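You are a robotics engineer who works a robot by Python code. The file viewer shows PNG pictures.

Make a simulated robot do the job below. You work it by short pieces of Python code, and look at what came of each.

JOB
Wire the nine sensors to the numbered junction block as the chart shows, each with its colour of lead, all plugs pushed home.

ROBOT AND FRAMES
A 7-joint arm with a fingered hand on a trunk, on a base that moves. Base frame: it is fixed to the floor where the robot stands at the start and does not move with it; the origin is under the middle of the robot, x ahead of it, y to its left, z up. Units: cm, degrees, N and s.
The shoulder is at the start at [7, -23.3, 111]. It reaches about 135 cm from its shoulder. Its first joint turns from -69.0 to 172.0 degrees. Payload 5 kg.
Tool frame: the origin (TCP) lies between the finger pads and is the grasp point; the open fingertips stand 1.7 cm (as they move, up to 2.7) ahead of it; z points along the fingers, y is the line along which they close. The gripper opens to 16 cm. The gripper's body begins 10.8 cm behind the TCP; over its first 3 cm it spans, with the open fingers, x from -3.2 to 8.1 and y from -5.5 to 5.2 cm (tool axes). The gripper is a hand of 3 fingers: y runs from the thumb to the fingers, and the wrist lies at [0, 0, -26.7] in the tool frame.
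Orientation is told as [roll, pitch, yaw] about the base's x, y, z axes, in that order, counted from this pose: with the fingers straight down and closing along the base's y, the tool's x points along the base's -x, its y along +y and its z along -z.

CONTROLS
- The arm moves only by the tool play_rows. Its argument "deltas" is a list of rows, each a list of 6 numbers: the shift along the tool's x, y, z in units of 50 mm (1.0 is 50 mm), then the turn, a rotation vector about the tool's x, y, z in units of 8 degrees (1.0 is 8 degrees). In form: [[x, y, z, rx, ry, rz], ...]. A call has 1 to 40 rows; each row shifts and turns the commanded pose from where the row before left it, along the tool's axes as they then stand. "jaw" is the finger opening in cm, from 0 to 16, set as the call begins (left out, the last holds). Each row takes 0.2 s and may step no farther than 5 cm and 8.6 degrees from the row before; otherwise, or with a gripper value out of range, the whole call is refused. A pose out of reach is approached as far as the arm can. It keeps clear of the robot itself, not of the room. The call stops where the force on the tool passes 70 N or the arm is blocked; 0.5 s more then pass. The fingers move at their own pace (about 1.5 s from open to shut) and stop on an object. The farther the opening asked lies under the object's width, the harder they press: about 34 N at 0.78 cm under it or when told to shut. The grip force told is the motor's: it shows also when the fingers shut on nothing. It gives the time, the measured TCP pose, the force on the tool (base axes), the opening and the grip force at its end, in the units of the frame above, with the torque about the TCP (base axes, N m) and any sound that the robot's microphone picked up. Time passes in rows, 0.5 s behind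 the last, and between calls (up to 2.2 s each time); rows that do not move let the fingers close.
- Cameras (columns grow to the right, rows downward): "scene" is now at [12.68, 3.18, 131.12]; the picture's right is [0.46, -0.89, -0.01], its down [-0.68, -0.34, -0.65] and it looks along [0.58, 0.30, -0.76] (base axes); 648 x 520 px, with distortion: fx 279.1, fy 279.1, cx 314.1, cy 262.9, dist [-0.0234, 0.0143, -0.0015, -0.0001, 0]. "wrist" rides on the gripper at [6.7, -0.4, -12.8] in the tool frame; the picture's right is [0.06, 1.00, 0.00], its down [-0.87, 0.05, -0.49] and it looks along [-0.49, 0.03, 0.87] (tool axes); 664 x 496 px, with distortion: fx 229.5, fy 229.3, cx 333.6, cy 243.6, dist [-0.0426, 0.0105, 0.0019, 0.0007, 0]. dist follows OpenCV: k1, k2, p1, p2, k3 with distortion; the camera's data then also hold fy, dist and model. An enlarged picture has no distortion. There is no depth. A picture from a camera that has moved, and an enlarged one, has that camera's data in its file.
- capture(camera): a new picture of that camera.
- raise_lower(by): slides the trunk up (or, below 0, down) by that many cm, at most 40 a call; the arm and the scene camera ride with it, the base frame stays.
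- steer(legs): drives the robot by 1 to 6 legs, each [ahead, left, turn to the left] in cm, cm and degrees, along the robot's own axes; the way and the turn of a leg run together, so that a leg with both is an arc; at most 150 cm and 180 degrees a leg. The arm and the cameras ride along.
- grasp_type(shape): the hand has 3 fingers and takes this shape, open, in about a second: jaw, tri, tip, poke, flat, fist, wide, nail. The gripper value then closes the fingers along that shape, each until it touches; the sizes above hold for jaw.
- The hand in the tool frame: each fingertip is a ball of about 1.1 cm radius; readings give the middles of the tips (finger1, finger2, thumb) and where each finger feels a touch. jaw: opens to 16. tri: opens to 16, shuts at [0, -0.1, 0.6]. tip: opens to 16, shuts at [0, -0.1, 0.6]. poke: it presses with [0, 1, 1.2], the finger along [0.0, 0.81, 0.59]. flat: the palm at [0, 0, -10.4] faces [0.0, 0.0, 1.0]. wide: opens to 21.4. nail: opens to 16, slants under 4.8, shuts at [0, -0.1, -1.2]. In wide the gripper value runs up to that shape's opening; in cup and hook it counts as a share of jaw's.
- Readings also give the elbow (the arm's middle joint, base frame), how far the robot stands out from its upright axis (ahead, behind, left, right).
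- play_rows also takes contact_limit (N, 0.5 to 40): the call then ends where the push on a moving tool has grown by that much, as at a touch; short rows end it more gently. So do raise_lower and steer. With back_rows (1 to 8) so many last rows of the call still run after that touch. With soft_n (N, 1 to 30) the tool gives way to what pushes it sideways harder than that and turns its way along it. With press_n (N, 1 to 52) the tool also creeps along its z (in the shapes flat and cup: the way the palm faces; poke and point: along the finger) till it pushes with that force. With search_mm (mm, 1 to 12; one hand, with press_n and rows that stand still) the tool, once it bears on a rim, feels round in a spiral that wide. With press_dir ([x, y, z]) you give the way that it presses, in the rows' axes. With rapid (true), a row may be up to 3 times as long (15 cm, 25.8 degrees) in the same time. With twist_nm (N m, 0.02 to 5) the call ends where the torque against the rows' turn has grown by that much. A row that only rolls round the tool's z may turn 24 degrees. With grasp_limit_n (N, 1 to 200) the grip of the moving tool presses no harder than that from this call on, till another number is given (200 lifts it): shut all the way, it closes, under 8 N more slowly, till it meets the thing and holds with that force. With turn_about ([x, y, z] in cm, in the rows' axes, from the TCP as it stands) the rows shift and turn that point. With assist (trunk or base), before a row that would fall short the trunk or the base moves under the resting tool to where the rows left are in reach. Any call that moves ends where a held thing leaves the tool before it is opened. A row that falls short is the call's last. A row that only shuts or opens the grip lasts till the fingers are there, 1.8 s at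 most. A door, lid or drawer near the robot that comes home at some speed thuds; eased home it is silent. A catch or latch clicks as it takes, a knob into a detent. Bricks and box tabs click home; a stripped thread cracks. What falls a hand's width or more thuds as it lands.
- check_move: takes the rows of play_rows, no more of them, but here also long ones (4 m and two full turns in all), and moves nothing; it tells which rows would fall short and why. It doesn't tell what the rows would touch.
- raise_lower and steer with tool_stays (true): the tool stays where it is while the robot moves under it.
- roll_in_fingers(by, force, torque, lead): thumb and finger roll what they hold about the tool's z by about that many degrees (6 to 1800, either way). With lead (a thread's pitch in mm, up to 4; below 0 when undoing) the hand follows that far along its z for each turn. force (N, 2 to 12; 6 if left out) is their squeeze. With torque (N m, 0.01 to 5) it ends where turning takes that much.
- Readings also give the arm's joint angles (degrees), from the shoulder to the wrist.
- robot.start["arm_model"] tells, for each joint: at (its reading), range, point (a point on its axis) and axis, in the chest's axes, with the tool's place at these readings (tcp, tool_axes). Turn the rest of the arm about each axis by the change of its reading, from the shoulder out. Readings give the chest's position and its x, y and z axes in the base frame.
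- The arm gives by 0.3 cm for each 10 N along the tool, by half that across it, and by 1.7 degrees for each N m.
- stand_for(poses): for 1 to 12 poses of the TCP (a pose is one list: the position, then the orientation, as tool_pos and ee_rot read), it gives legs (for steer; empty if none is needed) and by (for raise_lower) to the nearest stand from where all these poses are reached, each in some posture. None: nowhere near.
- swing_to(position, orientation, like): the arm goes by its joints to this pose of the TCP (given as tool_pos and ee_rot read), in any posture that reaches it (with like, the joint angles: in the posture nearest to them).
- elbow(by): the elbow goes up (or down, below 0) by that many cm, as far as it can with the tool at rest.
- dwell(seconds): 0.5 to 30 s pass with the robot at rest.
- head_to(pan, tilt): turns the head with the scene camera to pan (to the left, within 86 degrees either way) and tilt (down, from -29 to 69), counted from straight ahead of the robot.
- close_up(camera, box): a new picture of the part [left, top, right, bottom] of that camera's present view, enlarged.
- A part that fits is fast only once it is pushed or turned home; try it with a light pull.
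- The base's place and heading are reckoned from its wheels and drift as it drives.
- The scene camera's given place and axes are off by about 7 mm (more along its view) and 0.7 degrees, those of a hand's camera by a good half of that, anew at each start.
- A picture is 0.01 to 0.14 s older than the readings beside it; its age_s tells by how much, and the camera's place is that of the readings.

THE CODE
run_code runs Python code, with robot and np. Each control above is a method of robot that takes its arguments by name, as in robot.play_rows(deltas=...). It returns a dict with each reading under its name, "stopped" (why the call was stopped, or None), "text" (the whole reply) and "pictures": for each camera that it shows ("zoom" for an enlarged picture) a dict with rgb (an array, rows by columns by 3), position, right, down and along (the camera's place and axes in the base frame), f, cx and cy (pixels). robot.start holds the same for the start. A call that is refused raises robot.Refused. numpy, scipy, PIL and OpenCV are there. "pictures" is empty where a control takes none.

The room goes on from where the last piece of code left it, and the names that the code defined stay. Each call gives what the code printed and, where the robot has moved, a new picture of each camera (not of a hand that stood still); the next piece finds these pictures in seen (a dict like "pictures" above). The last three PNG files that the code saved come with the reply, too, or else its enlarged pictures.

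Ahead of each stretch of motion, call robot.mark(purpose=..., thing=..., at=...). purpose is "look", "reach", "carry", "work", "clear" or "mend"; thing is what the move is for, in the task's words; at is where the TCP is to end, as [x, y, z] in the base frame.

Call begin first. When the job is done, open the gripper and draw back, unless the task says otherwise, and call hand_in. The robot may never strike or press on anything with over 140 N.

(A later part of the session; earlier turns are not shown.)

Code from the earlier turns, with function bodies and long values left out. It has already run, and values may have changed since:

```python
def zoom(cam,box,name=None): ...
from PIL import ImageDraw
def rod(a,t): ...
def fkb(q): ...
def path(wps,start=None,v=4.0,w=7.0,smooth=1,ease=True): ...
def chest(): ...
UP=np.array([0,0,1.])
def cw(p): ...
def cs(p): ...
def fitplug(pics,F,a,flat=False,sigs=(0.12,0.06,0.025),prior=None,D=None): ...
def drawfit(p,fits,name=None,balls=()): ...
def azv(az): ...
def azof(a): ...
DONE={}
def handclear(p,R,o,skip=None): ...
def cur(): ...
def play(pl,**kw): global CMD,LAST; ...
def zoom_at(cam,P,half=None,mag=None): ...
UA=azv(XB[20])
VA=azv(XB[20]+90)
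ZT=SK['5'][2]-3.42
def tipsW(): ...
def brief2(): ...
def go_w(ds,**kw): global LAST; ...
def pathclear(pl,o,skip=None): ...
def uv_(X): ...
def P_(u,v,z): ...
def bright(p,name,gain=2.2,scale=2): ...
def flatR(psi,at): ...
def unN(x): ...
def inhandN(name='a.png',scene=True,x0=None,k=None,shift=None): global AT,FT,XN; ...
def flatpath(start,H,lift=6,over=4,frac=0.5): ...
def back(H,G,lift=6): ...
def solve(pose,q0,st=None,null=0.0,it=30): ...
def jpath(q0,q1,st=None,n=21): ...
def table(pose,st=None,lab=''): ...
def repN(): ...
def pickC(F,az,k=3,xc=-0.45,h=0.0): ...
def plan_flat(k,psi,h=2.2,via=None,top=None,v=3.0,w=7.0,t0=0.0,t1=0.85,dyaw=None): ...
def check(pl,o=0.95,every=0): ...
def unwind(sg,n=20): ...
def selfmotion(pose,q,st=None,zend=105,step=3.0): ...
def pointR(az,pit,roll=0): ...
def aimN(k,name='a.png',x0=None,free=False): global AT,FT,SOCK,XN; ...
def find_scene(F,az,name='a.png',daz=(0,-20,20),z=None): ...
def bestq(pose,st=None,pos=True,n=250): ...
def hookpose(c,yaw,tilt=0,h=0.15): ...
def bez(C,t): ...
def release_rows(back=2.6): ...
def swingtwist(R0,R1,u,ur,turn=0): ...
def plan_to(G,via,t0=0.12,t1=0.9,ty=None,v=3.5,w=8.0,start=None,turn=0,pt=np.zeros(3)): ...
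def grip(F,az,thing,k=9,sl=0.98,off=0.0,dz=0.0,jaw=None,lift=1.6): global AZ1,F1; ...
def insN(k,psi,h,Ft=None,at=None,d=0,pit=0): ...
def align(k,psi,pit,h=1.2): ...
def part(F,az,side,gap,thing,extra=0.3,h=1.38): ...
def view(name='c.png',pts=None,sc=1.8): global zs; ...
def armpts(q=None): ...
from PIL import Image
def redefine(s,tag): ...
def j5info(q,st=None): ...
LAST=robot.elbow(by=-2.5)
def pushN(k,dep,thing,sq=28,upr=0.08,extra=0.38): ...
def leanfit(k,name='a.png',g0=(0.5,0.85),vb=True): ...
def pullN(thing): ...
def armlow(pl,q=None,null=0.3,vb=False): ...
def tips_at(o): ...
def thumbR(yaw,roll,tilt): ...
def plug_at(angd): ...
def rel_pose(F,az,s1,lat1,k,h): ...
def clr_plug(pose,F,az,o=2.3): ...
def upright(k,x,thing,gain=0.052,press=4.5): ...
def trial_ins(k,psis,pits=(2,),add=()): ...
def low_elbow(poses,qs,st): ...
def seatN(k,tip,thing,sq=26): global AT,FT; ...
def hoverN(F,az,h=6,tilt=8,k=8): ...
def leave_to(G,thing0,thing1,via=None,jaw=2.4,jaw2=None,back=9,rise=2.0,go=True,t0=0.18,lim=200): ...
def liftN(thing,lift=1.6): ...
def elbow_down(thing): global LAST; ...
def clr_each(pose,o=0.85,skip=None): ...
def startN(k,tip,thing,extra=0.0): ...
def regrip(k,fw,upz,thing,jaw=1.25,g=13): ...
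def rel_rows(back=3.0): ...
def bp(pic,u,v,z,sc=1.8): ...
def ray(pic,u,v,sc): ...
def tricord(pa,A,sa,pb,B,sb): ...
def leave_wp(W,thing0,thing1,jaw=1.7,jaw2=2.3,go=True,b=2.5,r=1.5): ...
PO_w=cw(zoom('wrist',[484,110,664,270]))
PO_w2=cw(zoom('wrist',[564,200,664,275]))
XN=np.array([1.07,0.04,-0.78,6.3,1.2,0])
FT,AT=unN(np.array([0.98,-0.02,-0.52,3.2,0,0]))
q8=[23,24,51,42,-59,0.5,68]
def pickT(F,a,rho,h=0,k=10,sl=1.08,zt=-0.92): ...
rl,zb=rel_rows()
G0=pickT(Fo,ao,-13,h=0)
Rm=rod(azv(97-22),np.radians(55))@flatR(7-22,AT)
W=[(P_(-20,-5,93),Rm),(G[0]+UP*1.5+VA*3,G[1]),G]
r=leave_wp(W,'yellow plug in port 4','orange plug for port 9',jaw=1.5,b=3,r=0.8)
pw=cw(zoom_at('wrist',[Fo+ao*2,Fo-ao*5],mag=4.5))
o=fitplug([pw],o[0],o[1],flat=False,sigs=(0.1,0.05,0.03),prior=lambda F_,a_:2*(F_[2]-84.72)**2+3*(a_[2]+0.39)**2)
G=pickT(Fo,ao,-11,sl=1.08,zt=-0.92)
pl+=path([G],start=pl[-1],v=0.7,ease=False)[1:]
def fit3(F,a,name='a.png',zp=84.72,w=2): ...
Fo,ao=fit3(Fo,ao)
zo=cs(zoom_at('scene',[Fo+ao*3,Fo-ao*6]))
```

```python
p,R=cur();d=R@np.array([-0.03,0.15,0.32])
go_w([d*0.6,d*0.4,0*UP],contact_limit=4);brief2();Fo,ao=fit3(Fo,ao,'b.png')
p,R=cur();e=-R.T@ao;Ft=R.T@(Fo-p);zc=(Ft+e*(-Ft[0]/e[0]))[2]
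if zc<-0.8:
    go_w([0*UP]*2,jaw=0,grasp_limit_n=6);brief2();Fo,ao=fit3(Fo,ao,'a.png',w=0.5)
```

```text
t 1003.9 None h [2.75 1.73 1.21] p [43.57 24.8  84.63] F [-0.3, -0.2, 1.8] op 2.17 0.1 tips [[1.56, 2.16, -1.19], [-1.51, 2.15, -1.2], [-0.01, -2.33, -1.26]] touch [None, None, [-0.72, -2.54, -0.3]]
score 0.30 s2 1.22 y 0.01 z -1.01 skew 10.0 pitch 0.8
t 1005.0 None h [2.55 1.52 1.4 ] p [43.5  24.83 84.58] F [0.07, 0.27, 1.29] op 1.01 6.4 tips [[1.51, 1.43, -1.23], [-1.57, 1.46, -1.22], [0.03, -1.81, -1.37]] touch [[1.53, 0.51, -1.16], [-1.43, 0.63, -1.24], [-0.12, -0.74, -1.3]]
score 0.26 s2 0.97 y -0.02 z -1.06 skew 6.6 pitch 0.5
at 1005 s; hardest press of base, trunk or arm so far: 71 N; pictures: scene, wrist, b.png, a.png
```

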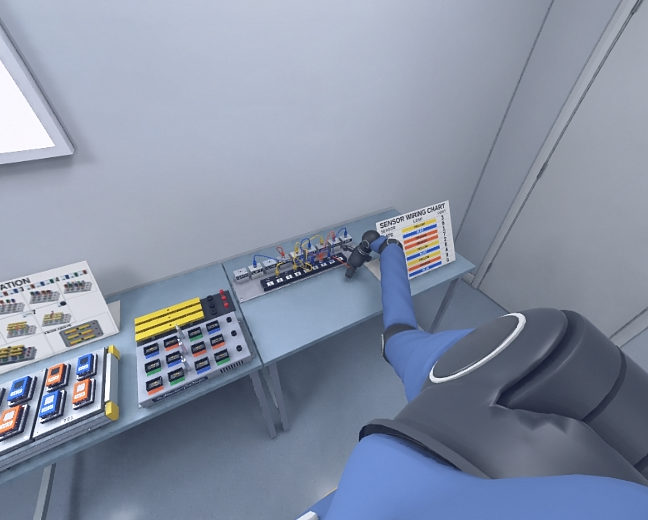

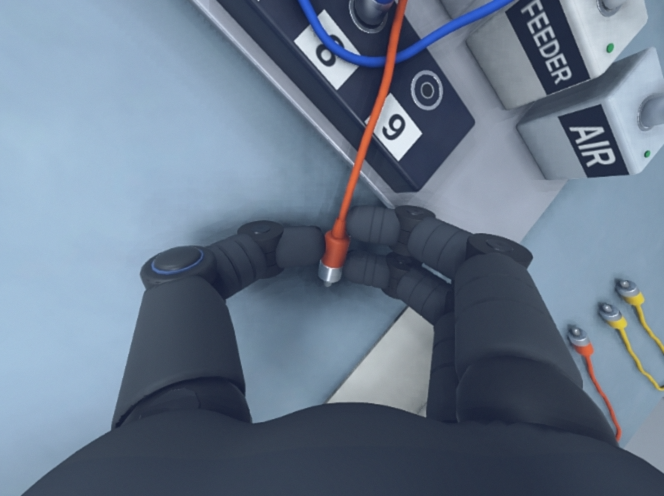

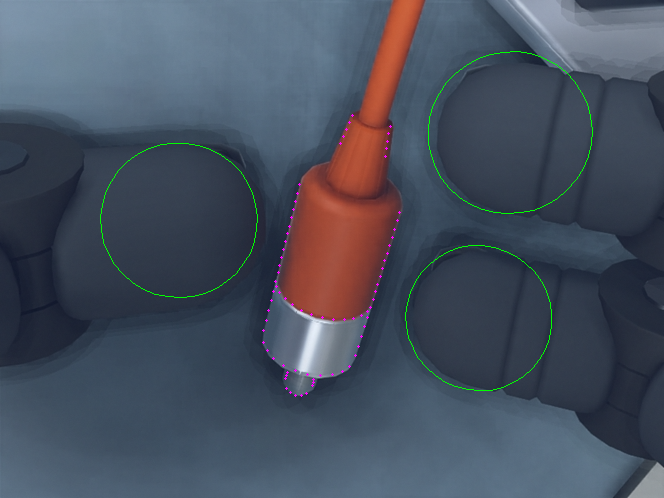

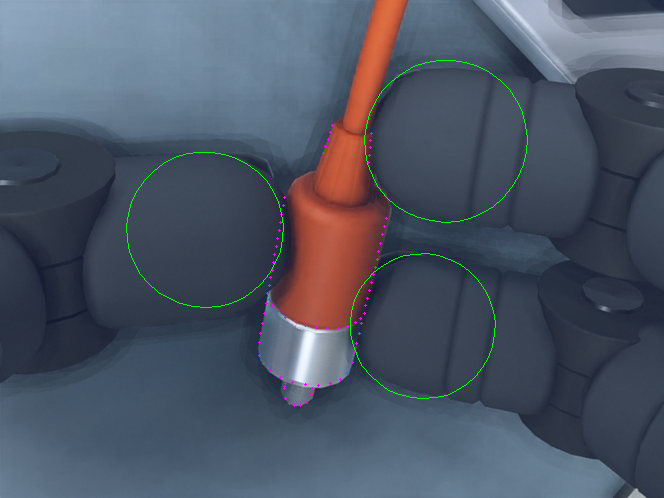

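```python
go_w([0*UP]*2,grasp_limit_n=14);print(LAST['opening'],LAST['touch'])
robot.mark(purpose='carry',thing='orange plug for port 9',at=list(map(float,cur()[0]+UP*1.8)))
go_w([UP*0.4,UP*0.6+VA*0.1,UP*0.8+VA*0.2]);brief2()
inhandN(x0=[1.05,0,-0.9,6.5,0],scene=False);print(XN)
for psi in (10,12,14):
  for pit in (1,3,5):
    H=insN('9',psi,0.05,pit=pit);q,e=solve(H,q8);hc=handclear(*H,0.8)
    print(psi,pit,clr_each(H),hc,j5info(q)[0],q.round(0))
```

```text
0.86 [[1.51, 0.46, -1.24], [-1.42, 0.6, -1.18], [-0.15, -0.65, -1.25]]
t 1006.9 None h [4.14 3.13 3.14] p [43.3  25.08 86.19] F [0.4, 0.1, -0.1] op 0.84 13.5 tips [[1.51, 1.37, -1.23], [-1.57, 1.46, -1.22], [0.01, -1.62, -1.48]] touch [[1.47, 0.52, -1.31], [-1.37, 0.63, -1.25], [-0.1, -0.72, -1.29]]
in hand: s2 1.19 y 0.06 z -0.82 skew 6.5 pitch 1.3 shift [0. 0.] score 0.39 | tip [-3.46 -0.34 -0.9 ]
[ 1.19  0.06 -0.82  6.54  1.32  0.    0.  ]
10 1 {'8': [-0.09, -0.2, 0.82]} {'table': 0.83, 'wall': 24.74, 'sens': 4.99, 'block': 0.35, 'chart': 1.06, 'plugs': -0.2} [18.3 17.3 91.2] [ 25.  27.  53.  32. -55.   9.  62.]
10 3 {'8': [-0.17, -0.31, 0.72]} {'table': 1.73, 'wall': 24.63, 'sens': 4.9, 'block': 0.36, 'chart': 1.19, 'plugs': -0.31} [18.3 17.5 92. ] [ 24.  26.  53.  35. -54.   6.  64.]
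10 5 {'8': [-0.26, -0.42, 0.62]} {'table': 2.63, 'wall': 24.44, 'sens': 4.82, 'block': 0.37, 'chart': 1.34, 'plugs': -0.42} [18.4 17.7 92.7] [ 24.  25.  53.  38. -53.   3.  65.]
12 1 {'8': [0.06, -0.05, 0.94]} {'table': 0.83, 'wall': 24.59, 'sens': 4.84, 'block': 0.35, 'chart': 0.16, 'plugs': -0.05} [18.8 16.  91.4] [ 26.  29.  51.  27. -57.  11.  61.]
12 3 {'8': [-0.03, -0.16, 0.84]} {'table': 1.73, 'wall': 24.49, 'sens': 4.76, 'block': 0.36, 'chart': 0.3, 'plugs': -0.16} [18.8 16.3 92.2] [ 25.  28.  52.  31. -56.   8.  63.]
12 5 {'8': [-0.12, -0.27, 0.73]} {'table': 2.63, 'wall': 24.31, 'sens': 4.67, 'block': 0.37, 'chart': 0.46, 'plugs': -0.27} [18.8 16.5 92.9] [ 25.  27.  52.  34. -55.   4.  65.]
14 1 {'8': [0.2, 0.1, 1.06]} {'table': 0.83, 'wall': 24.45, 'sens': 4.7, 'block': 0.35, 'chart': -0.73, 'plugs': 0.1} [19.4 14.7 91.8] [ 28.  32.  48.  21. -59.  14.  59.]
14 3 {'8': [0.11, -0.01, 0.95]} {'table': 1.73, 'wall': 24.36, 'sens': 4.61, 'block': 0.36, 'chart': -0.59, 'plugs': -0.01} [19.3 15.  92.4] [ 26.  30.  50.  26. -58.   9.  61.]
14 5 {'8': [0.02, -0.12, 0.85]} {'table': 2.63, 'wall': 24.18, 'sens': 4.53, 'block': 0.37, 'chart': -0.42, 'plugs': -0.12} [19.3 15.3 93.1] [ 26.  29.  50.  30. -57.   6.  63.]
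at 1007 s; hardest press of base, trunk or arm so far: 71 N; pictures: scene, wrist, a.png
```

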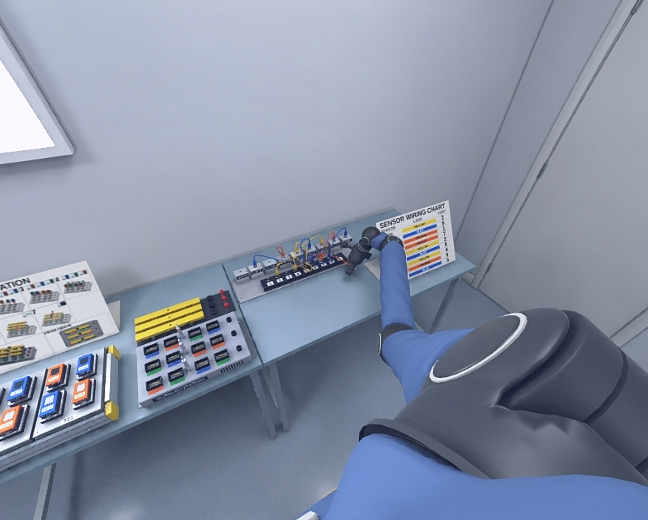

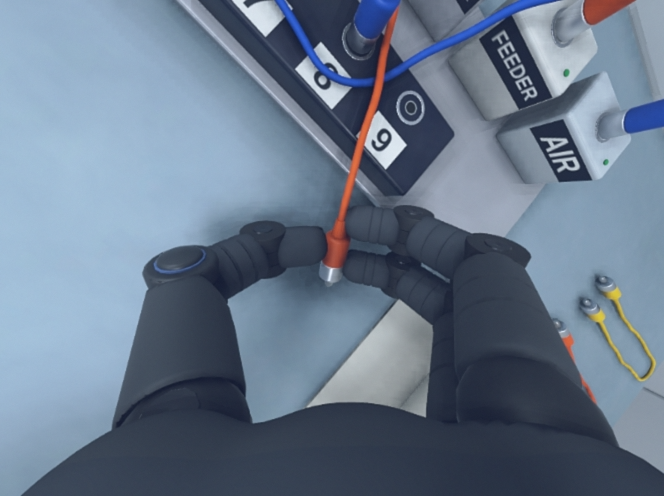

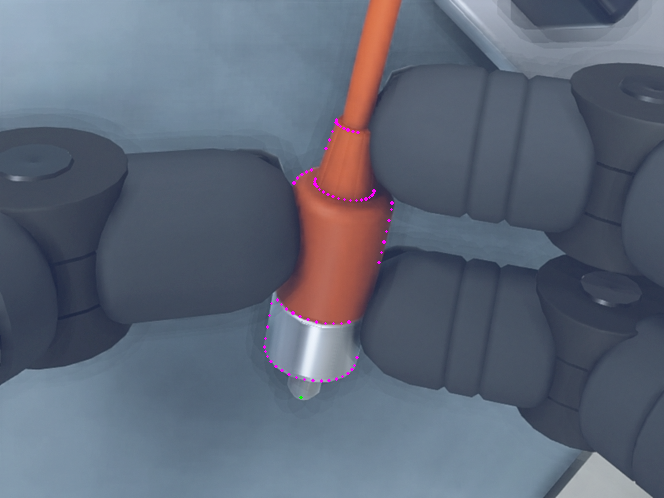

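```python
H=insN('9',11,2.8,pit=4,d=VA*0.15);zb=azv(18);H=(H[0]-zb*1.0,H[1])
for via in ([P_(-18.5,-19,90),P_(-14,-17.5,92.5)],):
  for ty in ((0.05,0.9),(0.0,0.6),(0.3,1.0)):
    pl=plan_to(H,via,t0=0.05,t1=0.95,ty=ty,pt=FT,v=2.0,w=6)
    print(ty,[handclear(*x,0.8)['chart'] for x in pl]);q=armlow(pl);print(pathclear(pl,0.8),j5info(q))
```

```text
(0.05, 0.9) [3.59, 3.72, 3.4, 3.26, 3.24, 3.22, 3.21, 3.16, 3.13, 3.11, 3.22, 3.54, 3.13, 2.16, 1.84]
j5 low 92.9 margin 23(j5) chart 6.3 err 0.0 q [ 27.  21.  68.  41. -61. -10.  59.] elbow [-12.  43. 110.]
{'table': 1.66, 'wall': 25.45, 'sens': 5.98, 'block': 0.96, 'chart': 1.84, 'plugs': 1.36} (array([17.3, 17.7, 92.9]), 26, array([26.4, 20. , 93.9]), 65)
(0.0, 0.6) [3.59, 3.6, 3.24, 3.05, 2.98, 2.92, 2.9, 2.83, 2.79, 2.79, 2.98, 3.38, 3.15, 2.17, 1.84]
j5 low 92.7 margin 22(j5) chart 6.3 err 0.0 q [ 28.  21.  69.  41. -61. -11.  58.] elbow [-12.  44. 110.]
{'table': 1.66, 'wall': 25.45, 'sens': 5.98, 'block': 0.96, 'chart': 1.84, 'plugs': 1.36} (array([17.3, 17.9, 92.7]), 27, array([26.4, 20. , 93.9]), 64)
(0.3, 1.0) [3.59, 3.74, 3.55, 3.55, 3.63, 3.61, 3.54, 3.46, 3.38, 3.33, 3.41, 3.7, 3.18, 2.23, 1.84]
j5 low 93.1 margin 24(j5) chart 6.3 err 0.0 q [ 26.  21.  66.  42. -60.  -8.  60.] elbow [-13.  43. 109.]
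{'table': 1.66, 'wall': 25.45, 'sens': 5.98, 'block': 0.96, 'chart': 1.84, 'plugs': 1.36} (array([17.3, 17.6, 93.1]), 24, array([26.4, 20. , 93.9]), 66)
at 1007 s; hardest press of base, trunk or arm so far: 71 N; pictures: none, as the robot has not moved
```

```python
for pit in (4,6):
 for t0,t1,ty in ((0.05,0.95,(0.3,1.0)),(0.05,0.7,(0.5,1.0)),(0.0,0.6,(0.6,1.0)),(0.2,1.0,(0.6,1.0))):
    H=insN('9',11,2.8,pit=pit,d=VA*0.15);H=(H[0]-zb*1.0,H[1]);Hs=insN('9',12,0.0,pit=pit,d=VA*0.15)
    pl=plan_to(H,[P_(-18.5,-19,90.5),P_(-14,-17.5,92.5)],t0=t0,t1=t1,ty=ty,pt=FT,v=2.0,w=6);p2=path([Hs],start=pl[-1],v=0.6)
    print(pit,t0,t1,ty,pathclear(pl,0.8))
    for nl in (0.3,0): q=armlow(pl+p2[1:],null=nl)
```

```text
4 0.05 0.95 (0.3, 1.0) {'table': 1.66, 'wall': 25.45, 'sens': 5.98, 'block': 0.96, 'chart': 1.84, 'plugs': 1.36}
j5 low 91.4 margin 24(j5) chart 5.5 err 0.0 q [ 27.  26.  61.  31. -59.  -1.  57.] elbow [-11.  39. 112.]
j5 low 90.7 margin 23(j5) chart 5.5 err 0.0 q [ 29.  25.  67.  29. -61.  -6.  52.] elbow [-11.  40. 112.]
4 0.05 0.7 (0.5, 1.0) {'table': 1.66, 'wall': 25.45, 'sens': 5.98, 'block': 0.96, 'chart': 1.84, 'plugs': 1.36}
j5 low 91.8 margin 24(j5) chart 5.5 err 0.0 q [ 26.  26.  57.  32. -58.   2.  59.] elbow [-12.  39. 112.]
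j5 low 90.9 margin 23(j5) chart 5.5 err 0.0 q [ 28.  26.  65.  30. -60.  -4.  54.] elbow [-11.  40. 112.]
4 0.0 0.6 (0.6, 1.0) {'table': 1.66, 'wall': 25.45, 'sens': 5.98, 'block': 0.96, 'chart': 1.84, 'plugs': 1.36}
j5 low 92.0 margin 25(j5) chart 5.5 err 0.0 q [ 26.  27.  56.  32. -57.   3.  60.] elbow [-12.  39. 111.]
j5 low 91.0 margin 23(j5) chart 5.5 err 0.0 q [ 28.  26.  64.  30. -60.  -4.  54.] elbow [-11.  40. 112.]
4 0.2 1.0 (0.6, 1.0) {'table': 1.66, 'wall': 25.45, 'sens': 5.98, 'block': 0.96, 'chart': 1.84, 'plugs': 1.36}
j5 low 91.4 margin 24(j5) chart 5.5 err 0.0 q [ 27.  26.  61.  31. -59.  -1.  57.] elbow [-11.  39. 112.]
j5 low 90.8 margin 23(j5) chart 5.5 err 0.0 q [ 29.  26.  66.  30. -61.  -5.  53.] elbow [-11.  40. 112.]
6 0.05 0.95 (0.3, 1.0) {'table': 1.66, 'wall': 25.26, 'sens': 5.9, 'block': 0.96, 'chart': 1.93, 'plugs': 1.27}
j5 low 92.0 margin 24(j5) chart 5.6 err 0.0 q [ 27.  25.  62.  34. -58.  -5.  58.] elbow [-12.  40. 111.]
j5 low 91.5 margin 24(j5) chart 5.6 err 0.0 q [ 29.  24.  67.  33. -60.  -9.  54.] elbow [-11.  41. 111.]
6 0.05 0.7 (0.5, 1.0) {'table': 1.66, 'wall': 25.26, 'sens': 5.9, 'block': 0.96, 'chart': 1.93, 'plugs': 1.27}
j5 low 92.5 margin 24(j5) chart 5.6 err 0.0 q [ 26.  25.  58.  34. -57.  -2.  60.] elbow [-12.  40. 111.]
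j5 low 91.7 margin 23(j5) chart 5.6 err 0.0 q [ 28.  24.  65.  33. -59.  -7.  56.] elbow [-11.  41. 111.]
6 0.0 0.6 (0.6, 1.0) {'table': 1.66, 'wall': 25.26, 'sens': 5.9, 'block': 0.96, 'chart': 1.93, 'plugs': 1.27}
j5 low 92.6 margin 26(j5) chart 5.6 err 0.0 q [ 26.  26.  57.  35. -57.  -1.  61.] elbow [-12.  40. 111.]
j5 low 91.7 margin 24(j5) chart 5.6 err 0.0 q [ 28.  25.  64.  33. -59.  -7.  56.] elbow [-11.  41. 111.]
6 0.2 1.0 (0.6, 1.0) {'table': 1.66, 'wall': 25.26, 'sens': 5.9, 'block': 0.96, 'chart': 1.93, 'plugs': 1.27}
j5 low 92.1 margin 25(j5) chart 5.6 err 0.0 q [ 27.  25.  62.  34. -58.  -5.  58.] elbow [-12.  40. 111.]
j5 low 91.6 margin 24(j5) chart 5.6 err 0.0 q [ 28.  24.  66.  33. -59.  -8.  55.] elbow [-11.  41. 111.]
at 1007 s; hardest press of base, trunk or arm so far: 71 N; pictures: none, as the robot has not moved
```

```python
H=insN('9',11,2.8,pit=5.5,d=VA*0.15);H=(H[0]-zb*1.0,H[1])
pl=plan_to(H,[P_(-18.5,-19,90.5),P_(-14,-17.5,92.5)],t0=0.0,t1=0.7,ty=(0.55,1.0),pt=FT,v=2.0,w=6);ok,pc=check(pl,o=0.8)
if ok:
    robot.mark(purpose='carry',thing='orange plug for port 9',at=list(map(float,H[0])))
    play(pl);print(j5info(LAST['joint angles']));view('c.png',[P_(2,-6,97),P_(-40,-16,ZT),P_(2,-30,97),P_(-30,-34,ZT)])
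    zz=zoom('wrist',[183,165,483,390]);bright(zz,'b.png',1.3,1.5);tip=aimN('9',free=True,thr=1500)
```

```text
15 rows {'table': 1.66, 'wall': 25.31, 'sens': 5.92, 'block': 0.96, 'chart': 1.9, 'plugs': 1.29} | every row is in reach
t 1010.5 stop None pos [51.88 28.3  92.67] err [ 0.09 -0.01  0.02] ang 0.3 F [-1.1, -0.7, -0.2] open 0.84 grip 13.9 q [25.8, 20.3, 65.2, 45.7, -59.4, -10.0, 62.1] elb [-13.48, 44.21, 108.74]
    torque: [0.02, -0.02, 0.02] | fingertips: [[1.51, 1.37, -1.23], [-1.57, 1.46, -1.22], [0.01, -1.62, -1.48]] | touch: [[1.49, 0.52, -1.32], [-1.37, 0.63, -1.14], [-0.09, -0.67, -1.32]] | joints allow a turn about the tool's z of: [270.0, -360.0] | hardest press of base, trunk or arm so far: 71 N
(array([17.2, 18.1, 94.5]), 22, array([26.2, 20.4, 95.4]), 69)
rings [-0.14 -0.04] 11569 [-0.06 -0.03] 507
s2 1.14 y 0.05 z -0.89 skew 6.7 pitch 0.6 lam -0.00 score 0.40 | tip-socket u,v,z [-0.74 -0.05  1.94] lean u,v [4.5 0.9]
at 1011 s; hardest press of base, trunk or arm so far: 71 N; pictures: scene, wrist, c.png, b.png, a.png
```

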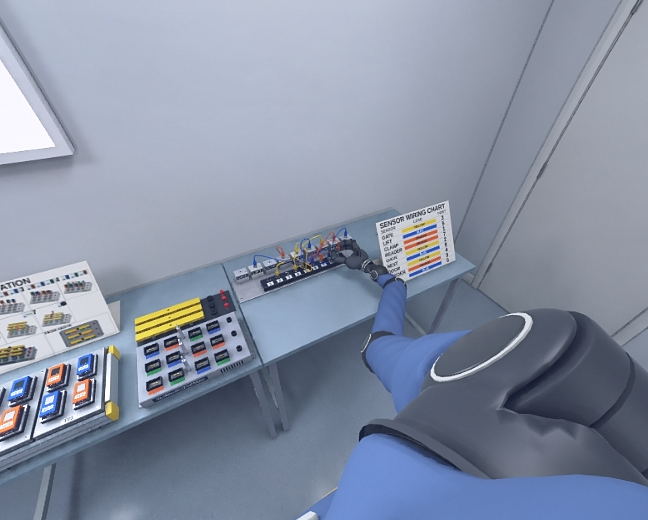

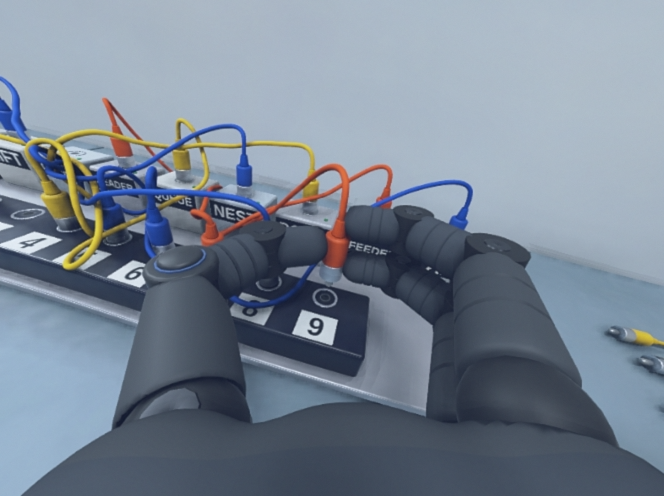

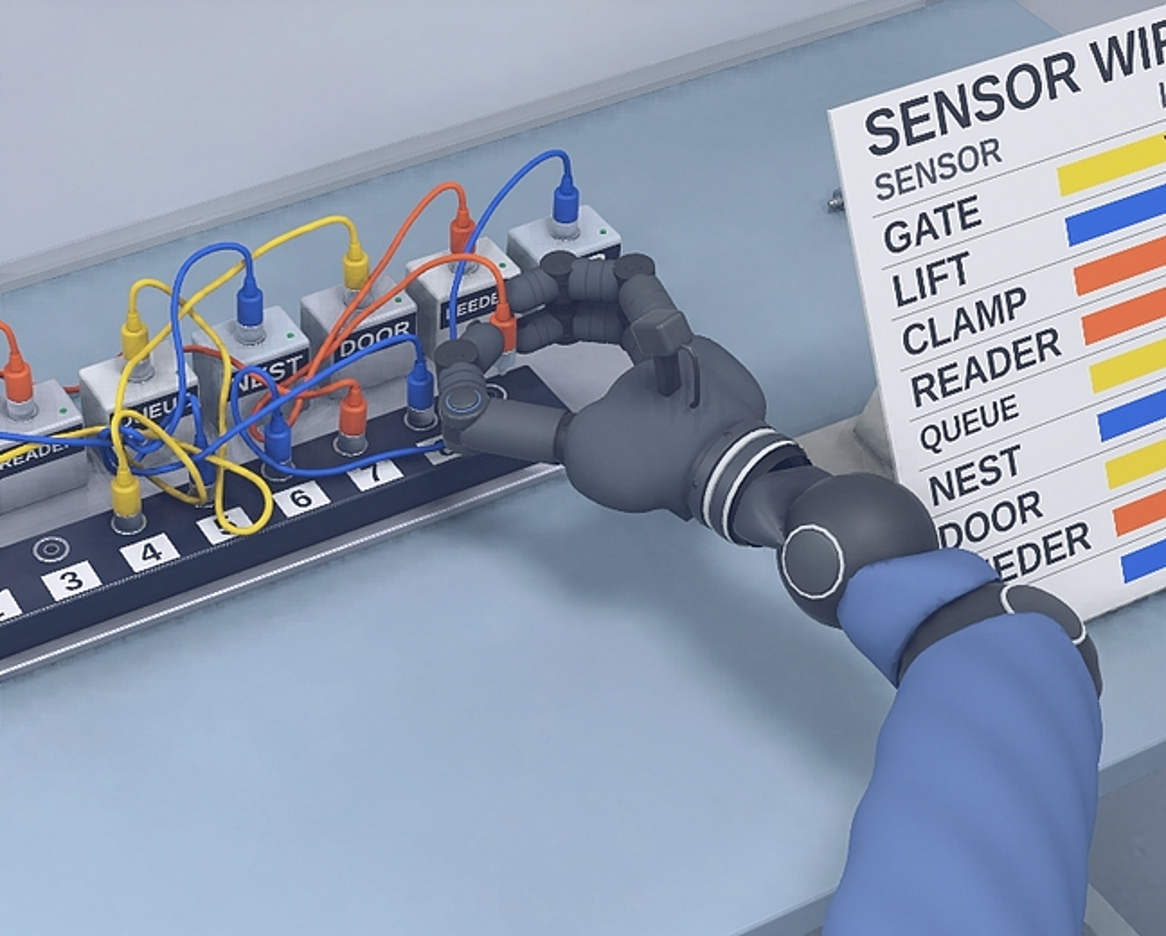

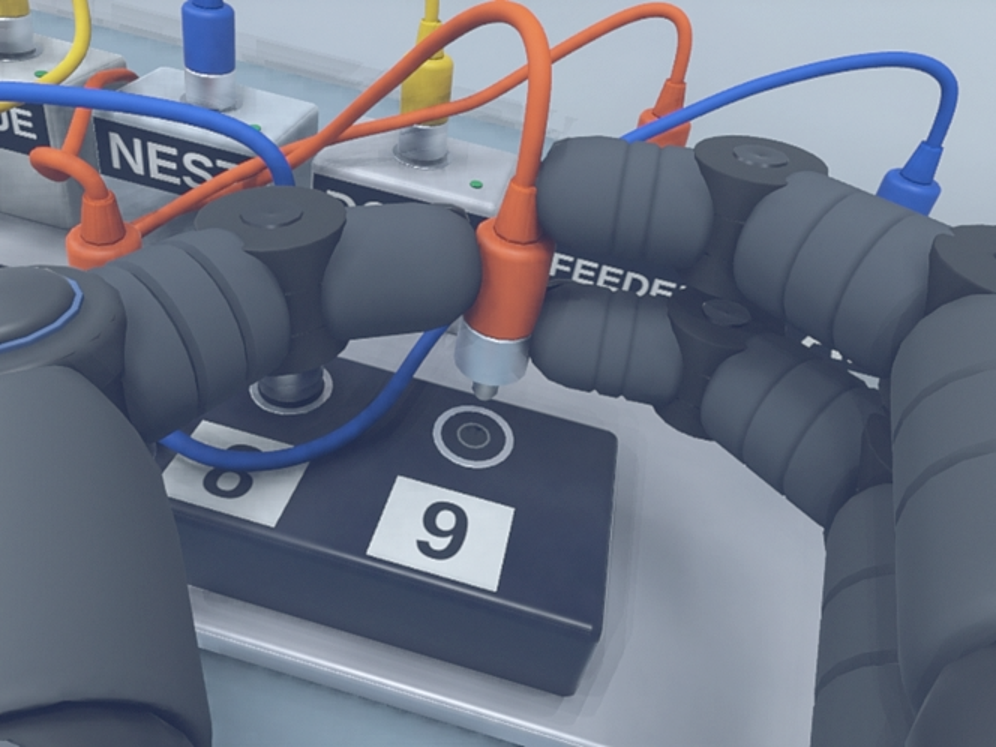

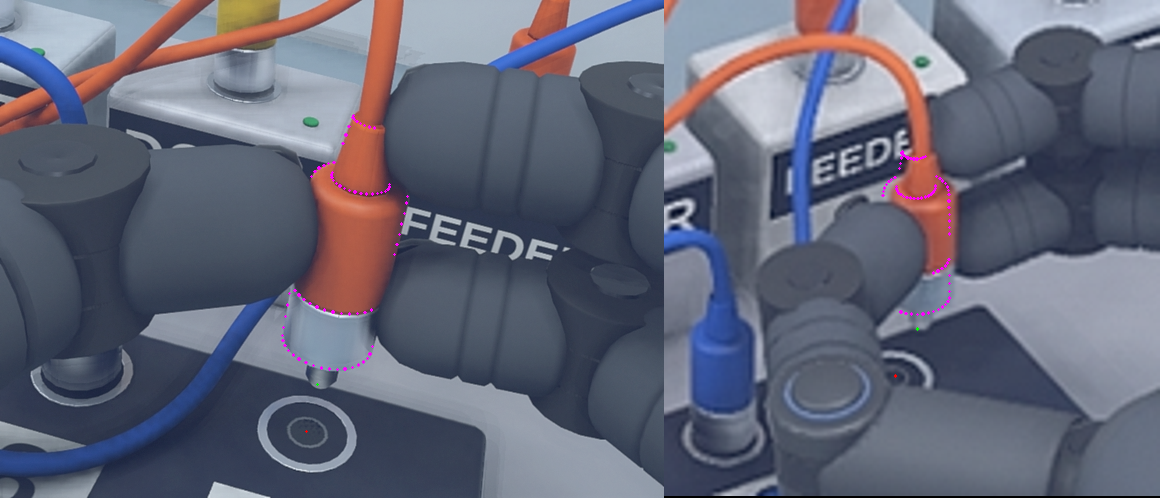

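```python
q=LAST['joint angles'];cp,ca=chest();p_,R_,pts,axs=fkb(np.array(q,float)[None]);pts=pts[0]@ca.T+cp;axs=axs[0]@ca.T;print(pts.round(1),axs.round(2))
zc_=cs(zoom_at('scene',[pts[5]+[12,8,5],pts[5]+[-10,-10,-8],pts[5]+[10,-10,8]]))
def prj(pic,P):
    d=np.array(P)-np.array(pic['position']);z=d@np.array(pic['along']);return np.array([pic['cx']+pic['f']*(d@np.array(pic['right']))/z,pic['cy']+pic['f']*(d@np.array(pic['down']))/z]),z
I=Image.fromarray(np.clip(zc_['rgb']*1.25,0,255).astype('uint8')).resize((648*2,520*2),Image.LANCZOS);D=ImageDraw.Draw(I)
c,z=prj(zc_,pts[5]);c*=2
for r_,col in ((4,'lime'),(5,'red')): rp=2*zc_['f']*r_/z;D.ellipse([c[0]-rp,c[1]-rp,c[0]+rp,c[1]+rp],outline=col)
for t in (-5,-4,-3,3,4,5): c2=2*prj(zc_,pts[5]+axs[5]*t)[0];D.ellipse([c2[0]-2,c2[1]-2,c2[0]+2,c2[1]+2],fill='yellow')
for t in np.linspace(0,1,14): c2=2*prj(zc_,np.array([25.6,14.5,84])*(1-t)+np.array([41.5,15.9,110])*t)[0];D.ellipse([c2[0]-2,c2[1]-2,c2[0]+2,c2[1]+2],fill='magenta')
I.save('b.png')
tip=aimN('9',free=True,thr=400,x0=np.array([1.1,0.05,-1.0,6.5,0,0]))
```

```text
[[-46.4  65.6 154.6]
 [-43.4  57.3 154.6]
 [-35.   54.1 140.3]
 [-13.3  44.1 108.9]
 [ 17.2  18.1  94.5]
 [ 26.2  20.4  95.4]
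 [ 31.5  22.1  95. ]] [[ 0.34 -0.94 -0.  ]
 [-0.85 -0.31 -0.43]
 [ 0.5  -0.19 -0.85]
 [-0.69 -0.67 -0.26]
 [-0.    0.37 -0.93]
 [ 0.27 -0.9  -0.36]
 [ 0.95  0.31 -0.07]]
rings [-0.14 -0.04] 12156 [-0.06 -0.03] 510
s2 1.05 y 0.04 z -1.02 skew 6.4 pitch -0.6 lam 0.10 score 0.61 | tip-socket u,v,z [-0.87 -0.07  2.1 ] lean u,v [3.3 1. ]
at 1011 s; hardest press of base, trunk or arm so far: 71 N; pictures: b.png, a.png
```

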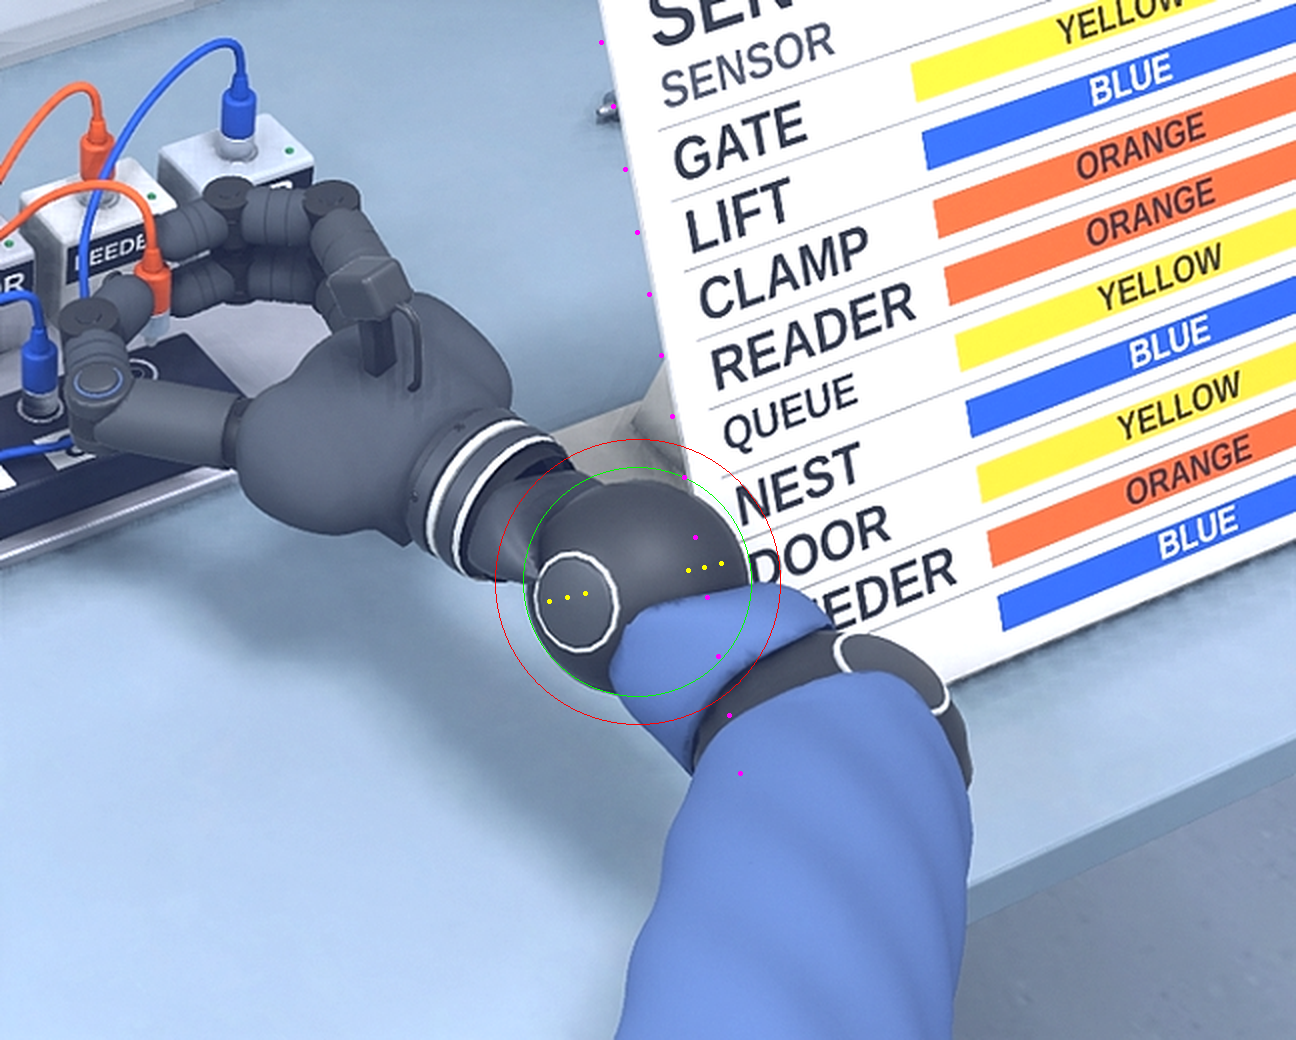

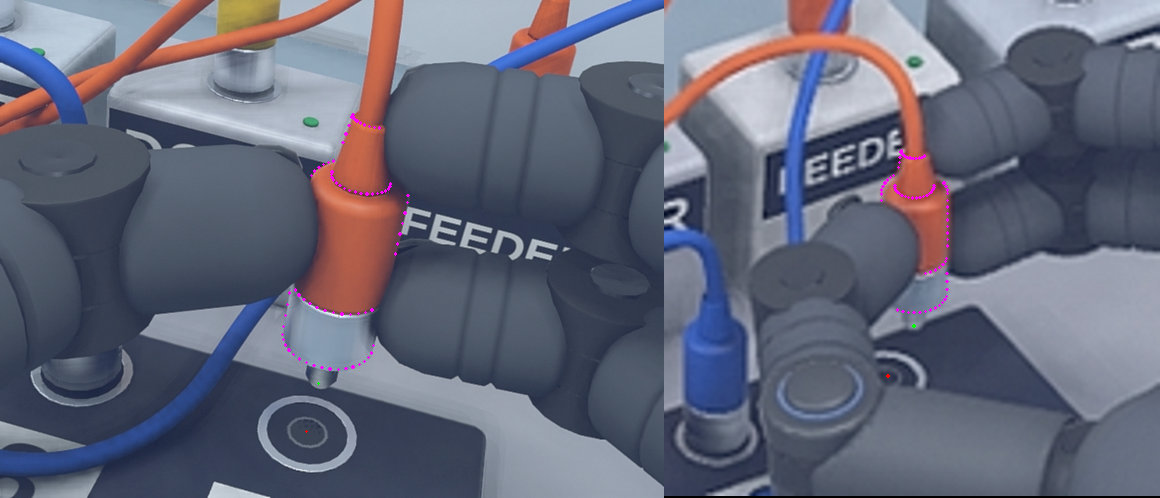

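```python
H=align('9',14.5,3.2,h=1.35);Hs=align('9',14.5,3.2,h=0.0);q,e=solve(Hs,LAST['joint angles']);print(j5info(q),clr_each(Hs),handclear(*Hs,0.8))
zb=azv(21.5);pl=path([(H[0]-zb*0.5+UP*0.2,H[1]),H],v=0.8,w=2)
robot.mark(purpose='carry',thing='orange plug for port 9',at=list(map(float,H[0])))
play(pl,contact_limit=5);print(j5info(LAST['joint angles']));tip=aimN('9',free=True,thr=400)
```

```text
(array([19.1, 15.5, 91.7]), 30, array([27.9, 18.8, 91.4]), 60) {'8': [-0.02, -0.05, 1.04]} {'table': 2.41, 'wall': 24.14, 'sens': 4.49, 'block': 0.1, 'chart': -0.64, 'plugs': -0.05}
t 1012.3 stop None pos [52.71 28.53 91.13] err [-0.    0.03  0.14] ang 0.2 F [0.0, -0.2, -1.0] open 0.84 grip 13.7 q [27.3, 25.4, 62.8, 34.5, -61.5, -6.4, 58.5] elb [-11.77, 39.75, 111.64]
    torque: [0.01, 0.01, -0.01] | fingertips: [[1.51, 1.37, -1.23], [-1.57, 1.46, -1.22], [0.01, -1.62, -1.48]] | touch: [[1.56, 0.44, -1.27], [-1.31, 0.6, -1.21], [-0.08, -0.7, -1.32]] | joints allow a turn about the tool's z of: [270.0, -360.0] | hardest press of base, trunk or arm so far: 71 N
(array([18.7, 16. , 93.1]), 25, array([27.6, 19. , 93.5]), 65)
rings [0.13 0.15] 7300 [-0.08  0.04] 348
s2 1.12 y 0.05 z -0.89 skew 6.3 pitch 0.7 lam 0.01 score 0.42 | tip-socket u,v,z [-0.19 -0.12  0.39] lean u,v [4.4 1.1]
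at 1012 s; hardest press of base, trunk or arm so far: 71 N; pictures: scene, wrist, a.png
```

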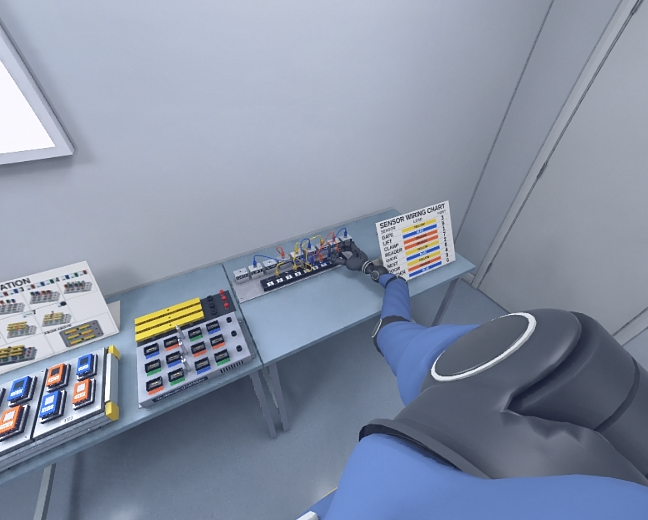

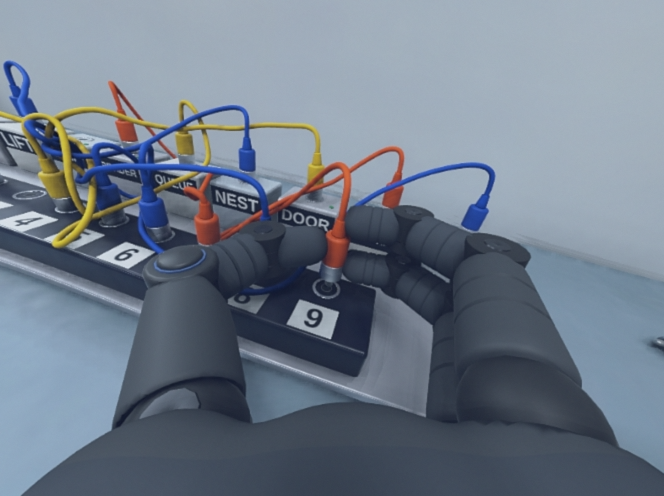

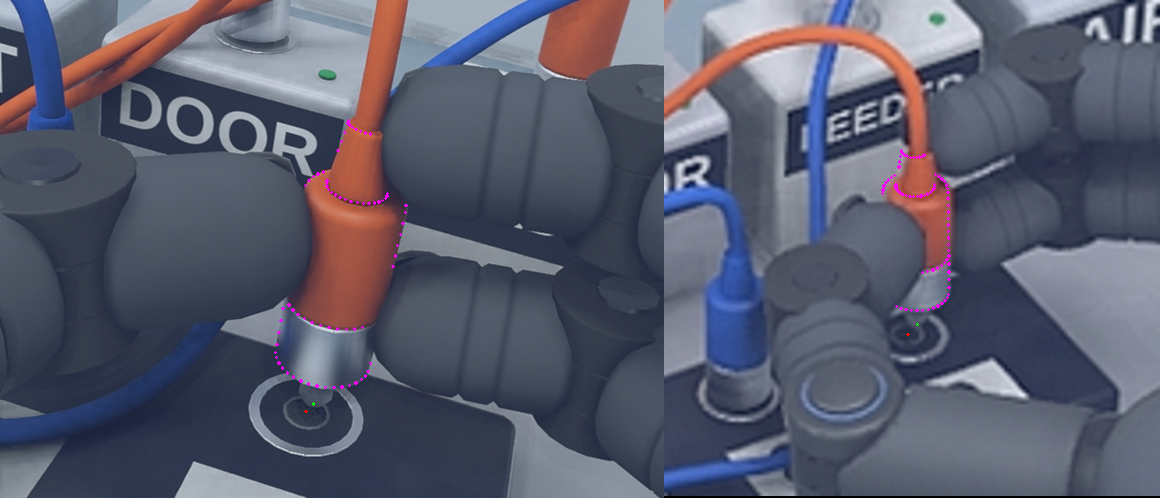

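```python
tip=aimN('9',free=True,thr=200,x0=np.array([1.05,0.04,-1.02,6.4,-0.6,0]));thing='orange plug into port 9'
if abs(tip@UA)<0.5 and abs(tip@VA)<0.4 and 0.3<tip[2]<0.8:
    x,xn=startN('9',tip,thing);print(xn)
```

```text
rings [0.13 0.15] 9040 [-0.08  0.04] 349
s2 1.06 y 0.04 z -1.00 skew 6.3 pitch -0.5 lam -0.01 score 0.69 | tip-socket u,v,z [-0.21 -0.12  0.45] lean u,v [3.3 0.8]
started: depth 0.44 [-1.6, 0.79, 5.67] [0.0, 0.08, 0.0] None [[1.49, 0.47, -1.18], [-1.44, 0.6, -1.25], [-0.1, -0.73, -1.33]] ['hardest press of base, trunk or arm so far: 71 N']
ring [-0.01  0.1   0.01] 3541 in hand [ 1.1   0.05 -0.93  7.2   1.46  0.  ]
lean 5.4 -0.9 gap 0.49
[ 1.1   0.05 -0.93  7.2   1.46  0.  ]
at 1014 s; hardest press of base, trunk or arm so far: 71 N; pictures: scene, wrist, a.png
```

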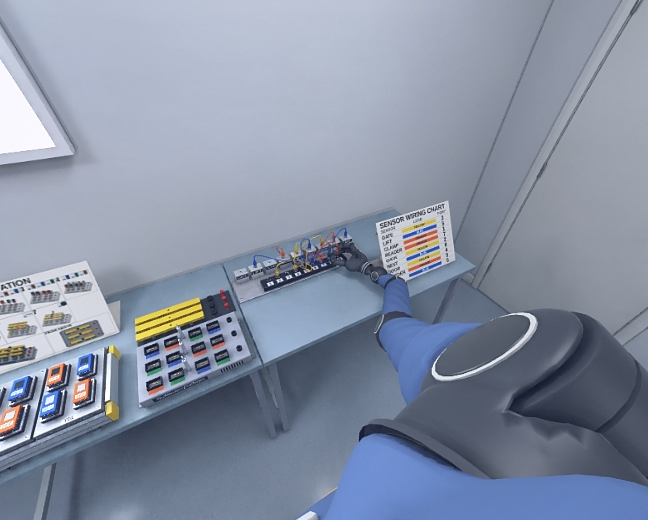

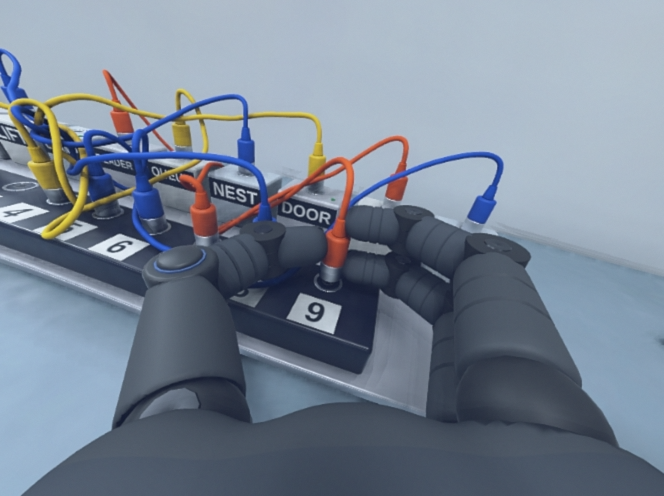

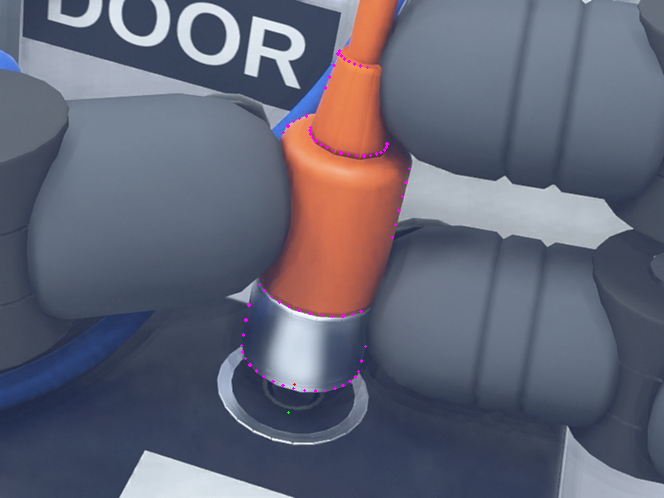

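```python
FT,AT=unN(xn);COL='o';r=pushN('9',0.44,thing,sq=26,extra=0.40,upr=0.16);print(r,LAST['torque'],LAST['opening'],DONE)
```

```text
pushed: depth 1.12 [-1.59, 2.29, 12.46] None ['heard: snap', 'hardest press of base, trunk or arm so far: 71 N'] [[1.56, 0.5, -1.26], [-1.48, 0.6, -1.28], [-0.15, -0.75, -1.29]]
pull [0.52, -0.73, -5.62] rose 0.20 None ['hardest press of base, trunk or arm so far: 71 N']
True [0.01, -0.09, 0.05] 0.61 {'READER': 'o', '7': 'o', 'QUEUE': 'y', '2': 'y', '6': 'b', 'FEEDER': 'o', 'AIR': 'b', 'LIFT': 'b', '5': 'b', 'DOOR': 'y', 'NEST': 'b', '8': 'b', '4': 'y', '9': 'o'}
at 1017 s; hardest press of base, trunk or arm so far: 71 N; pictures: scene, wrist, b.png
```

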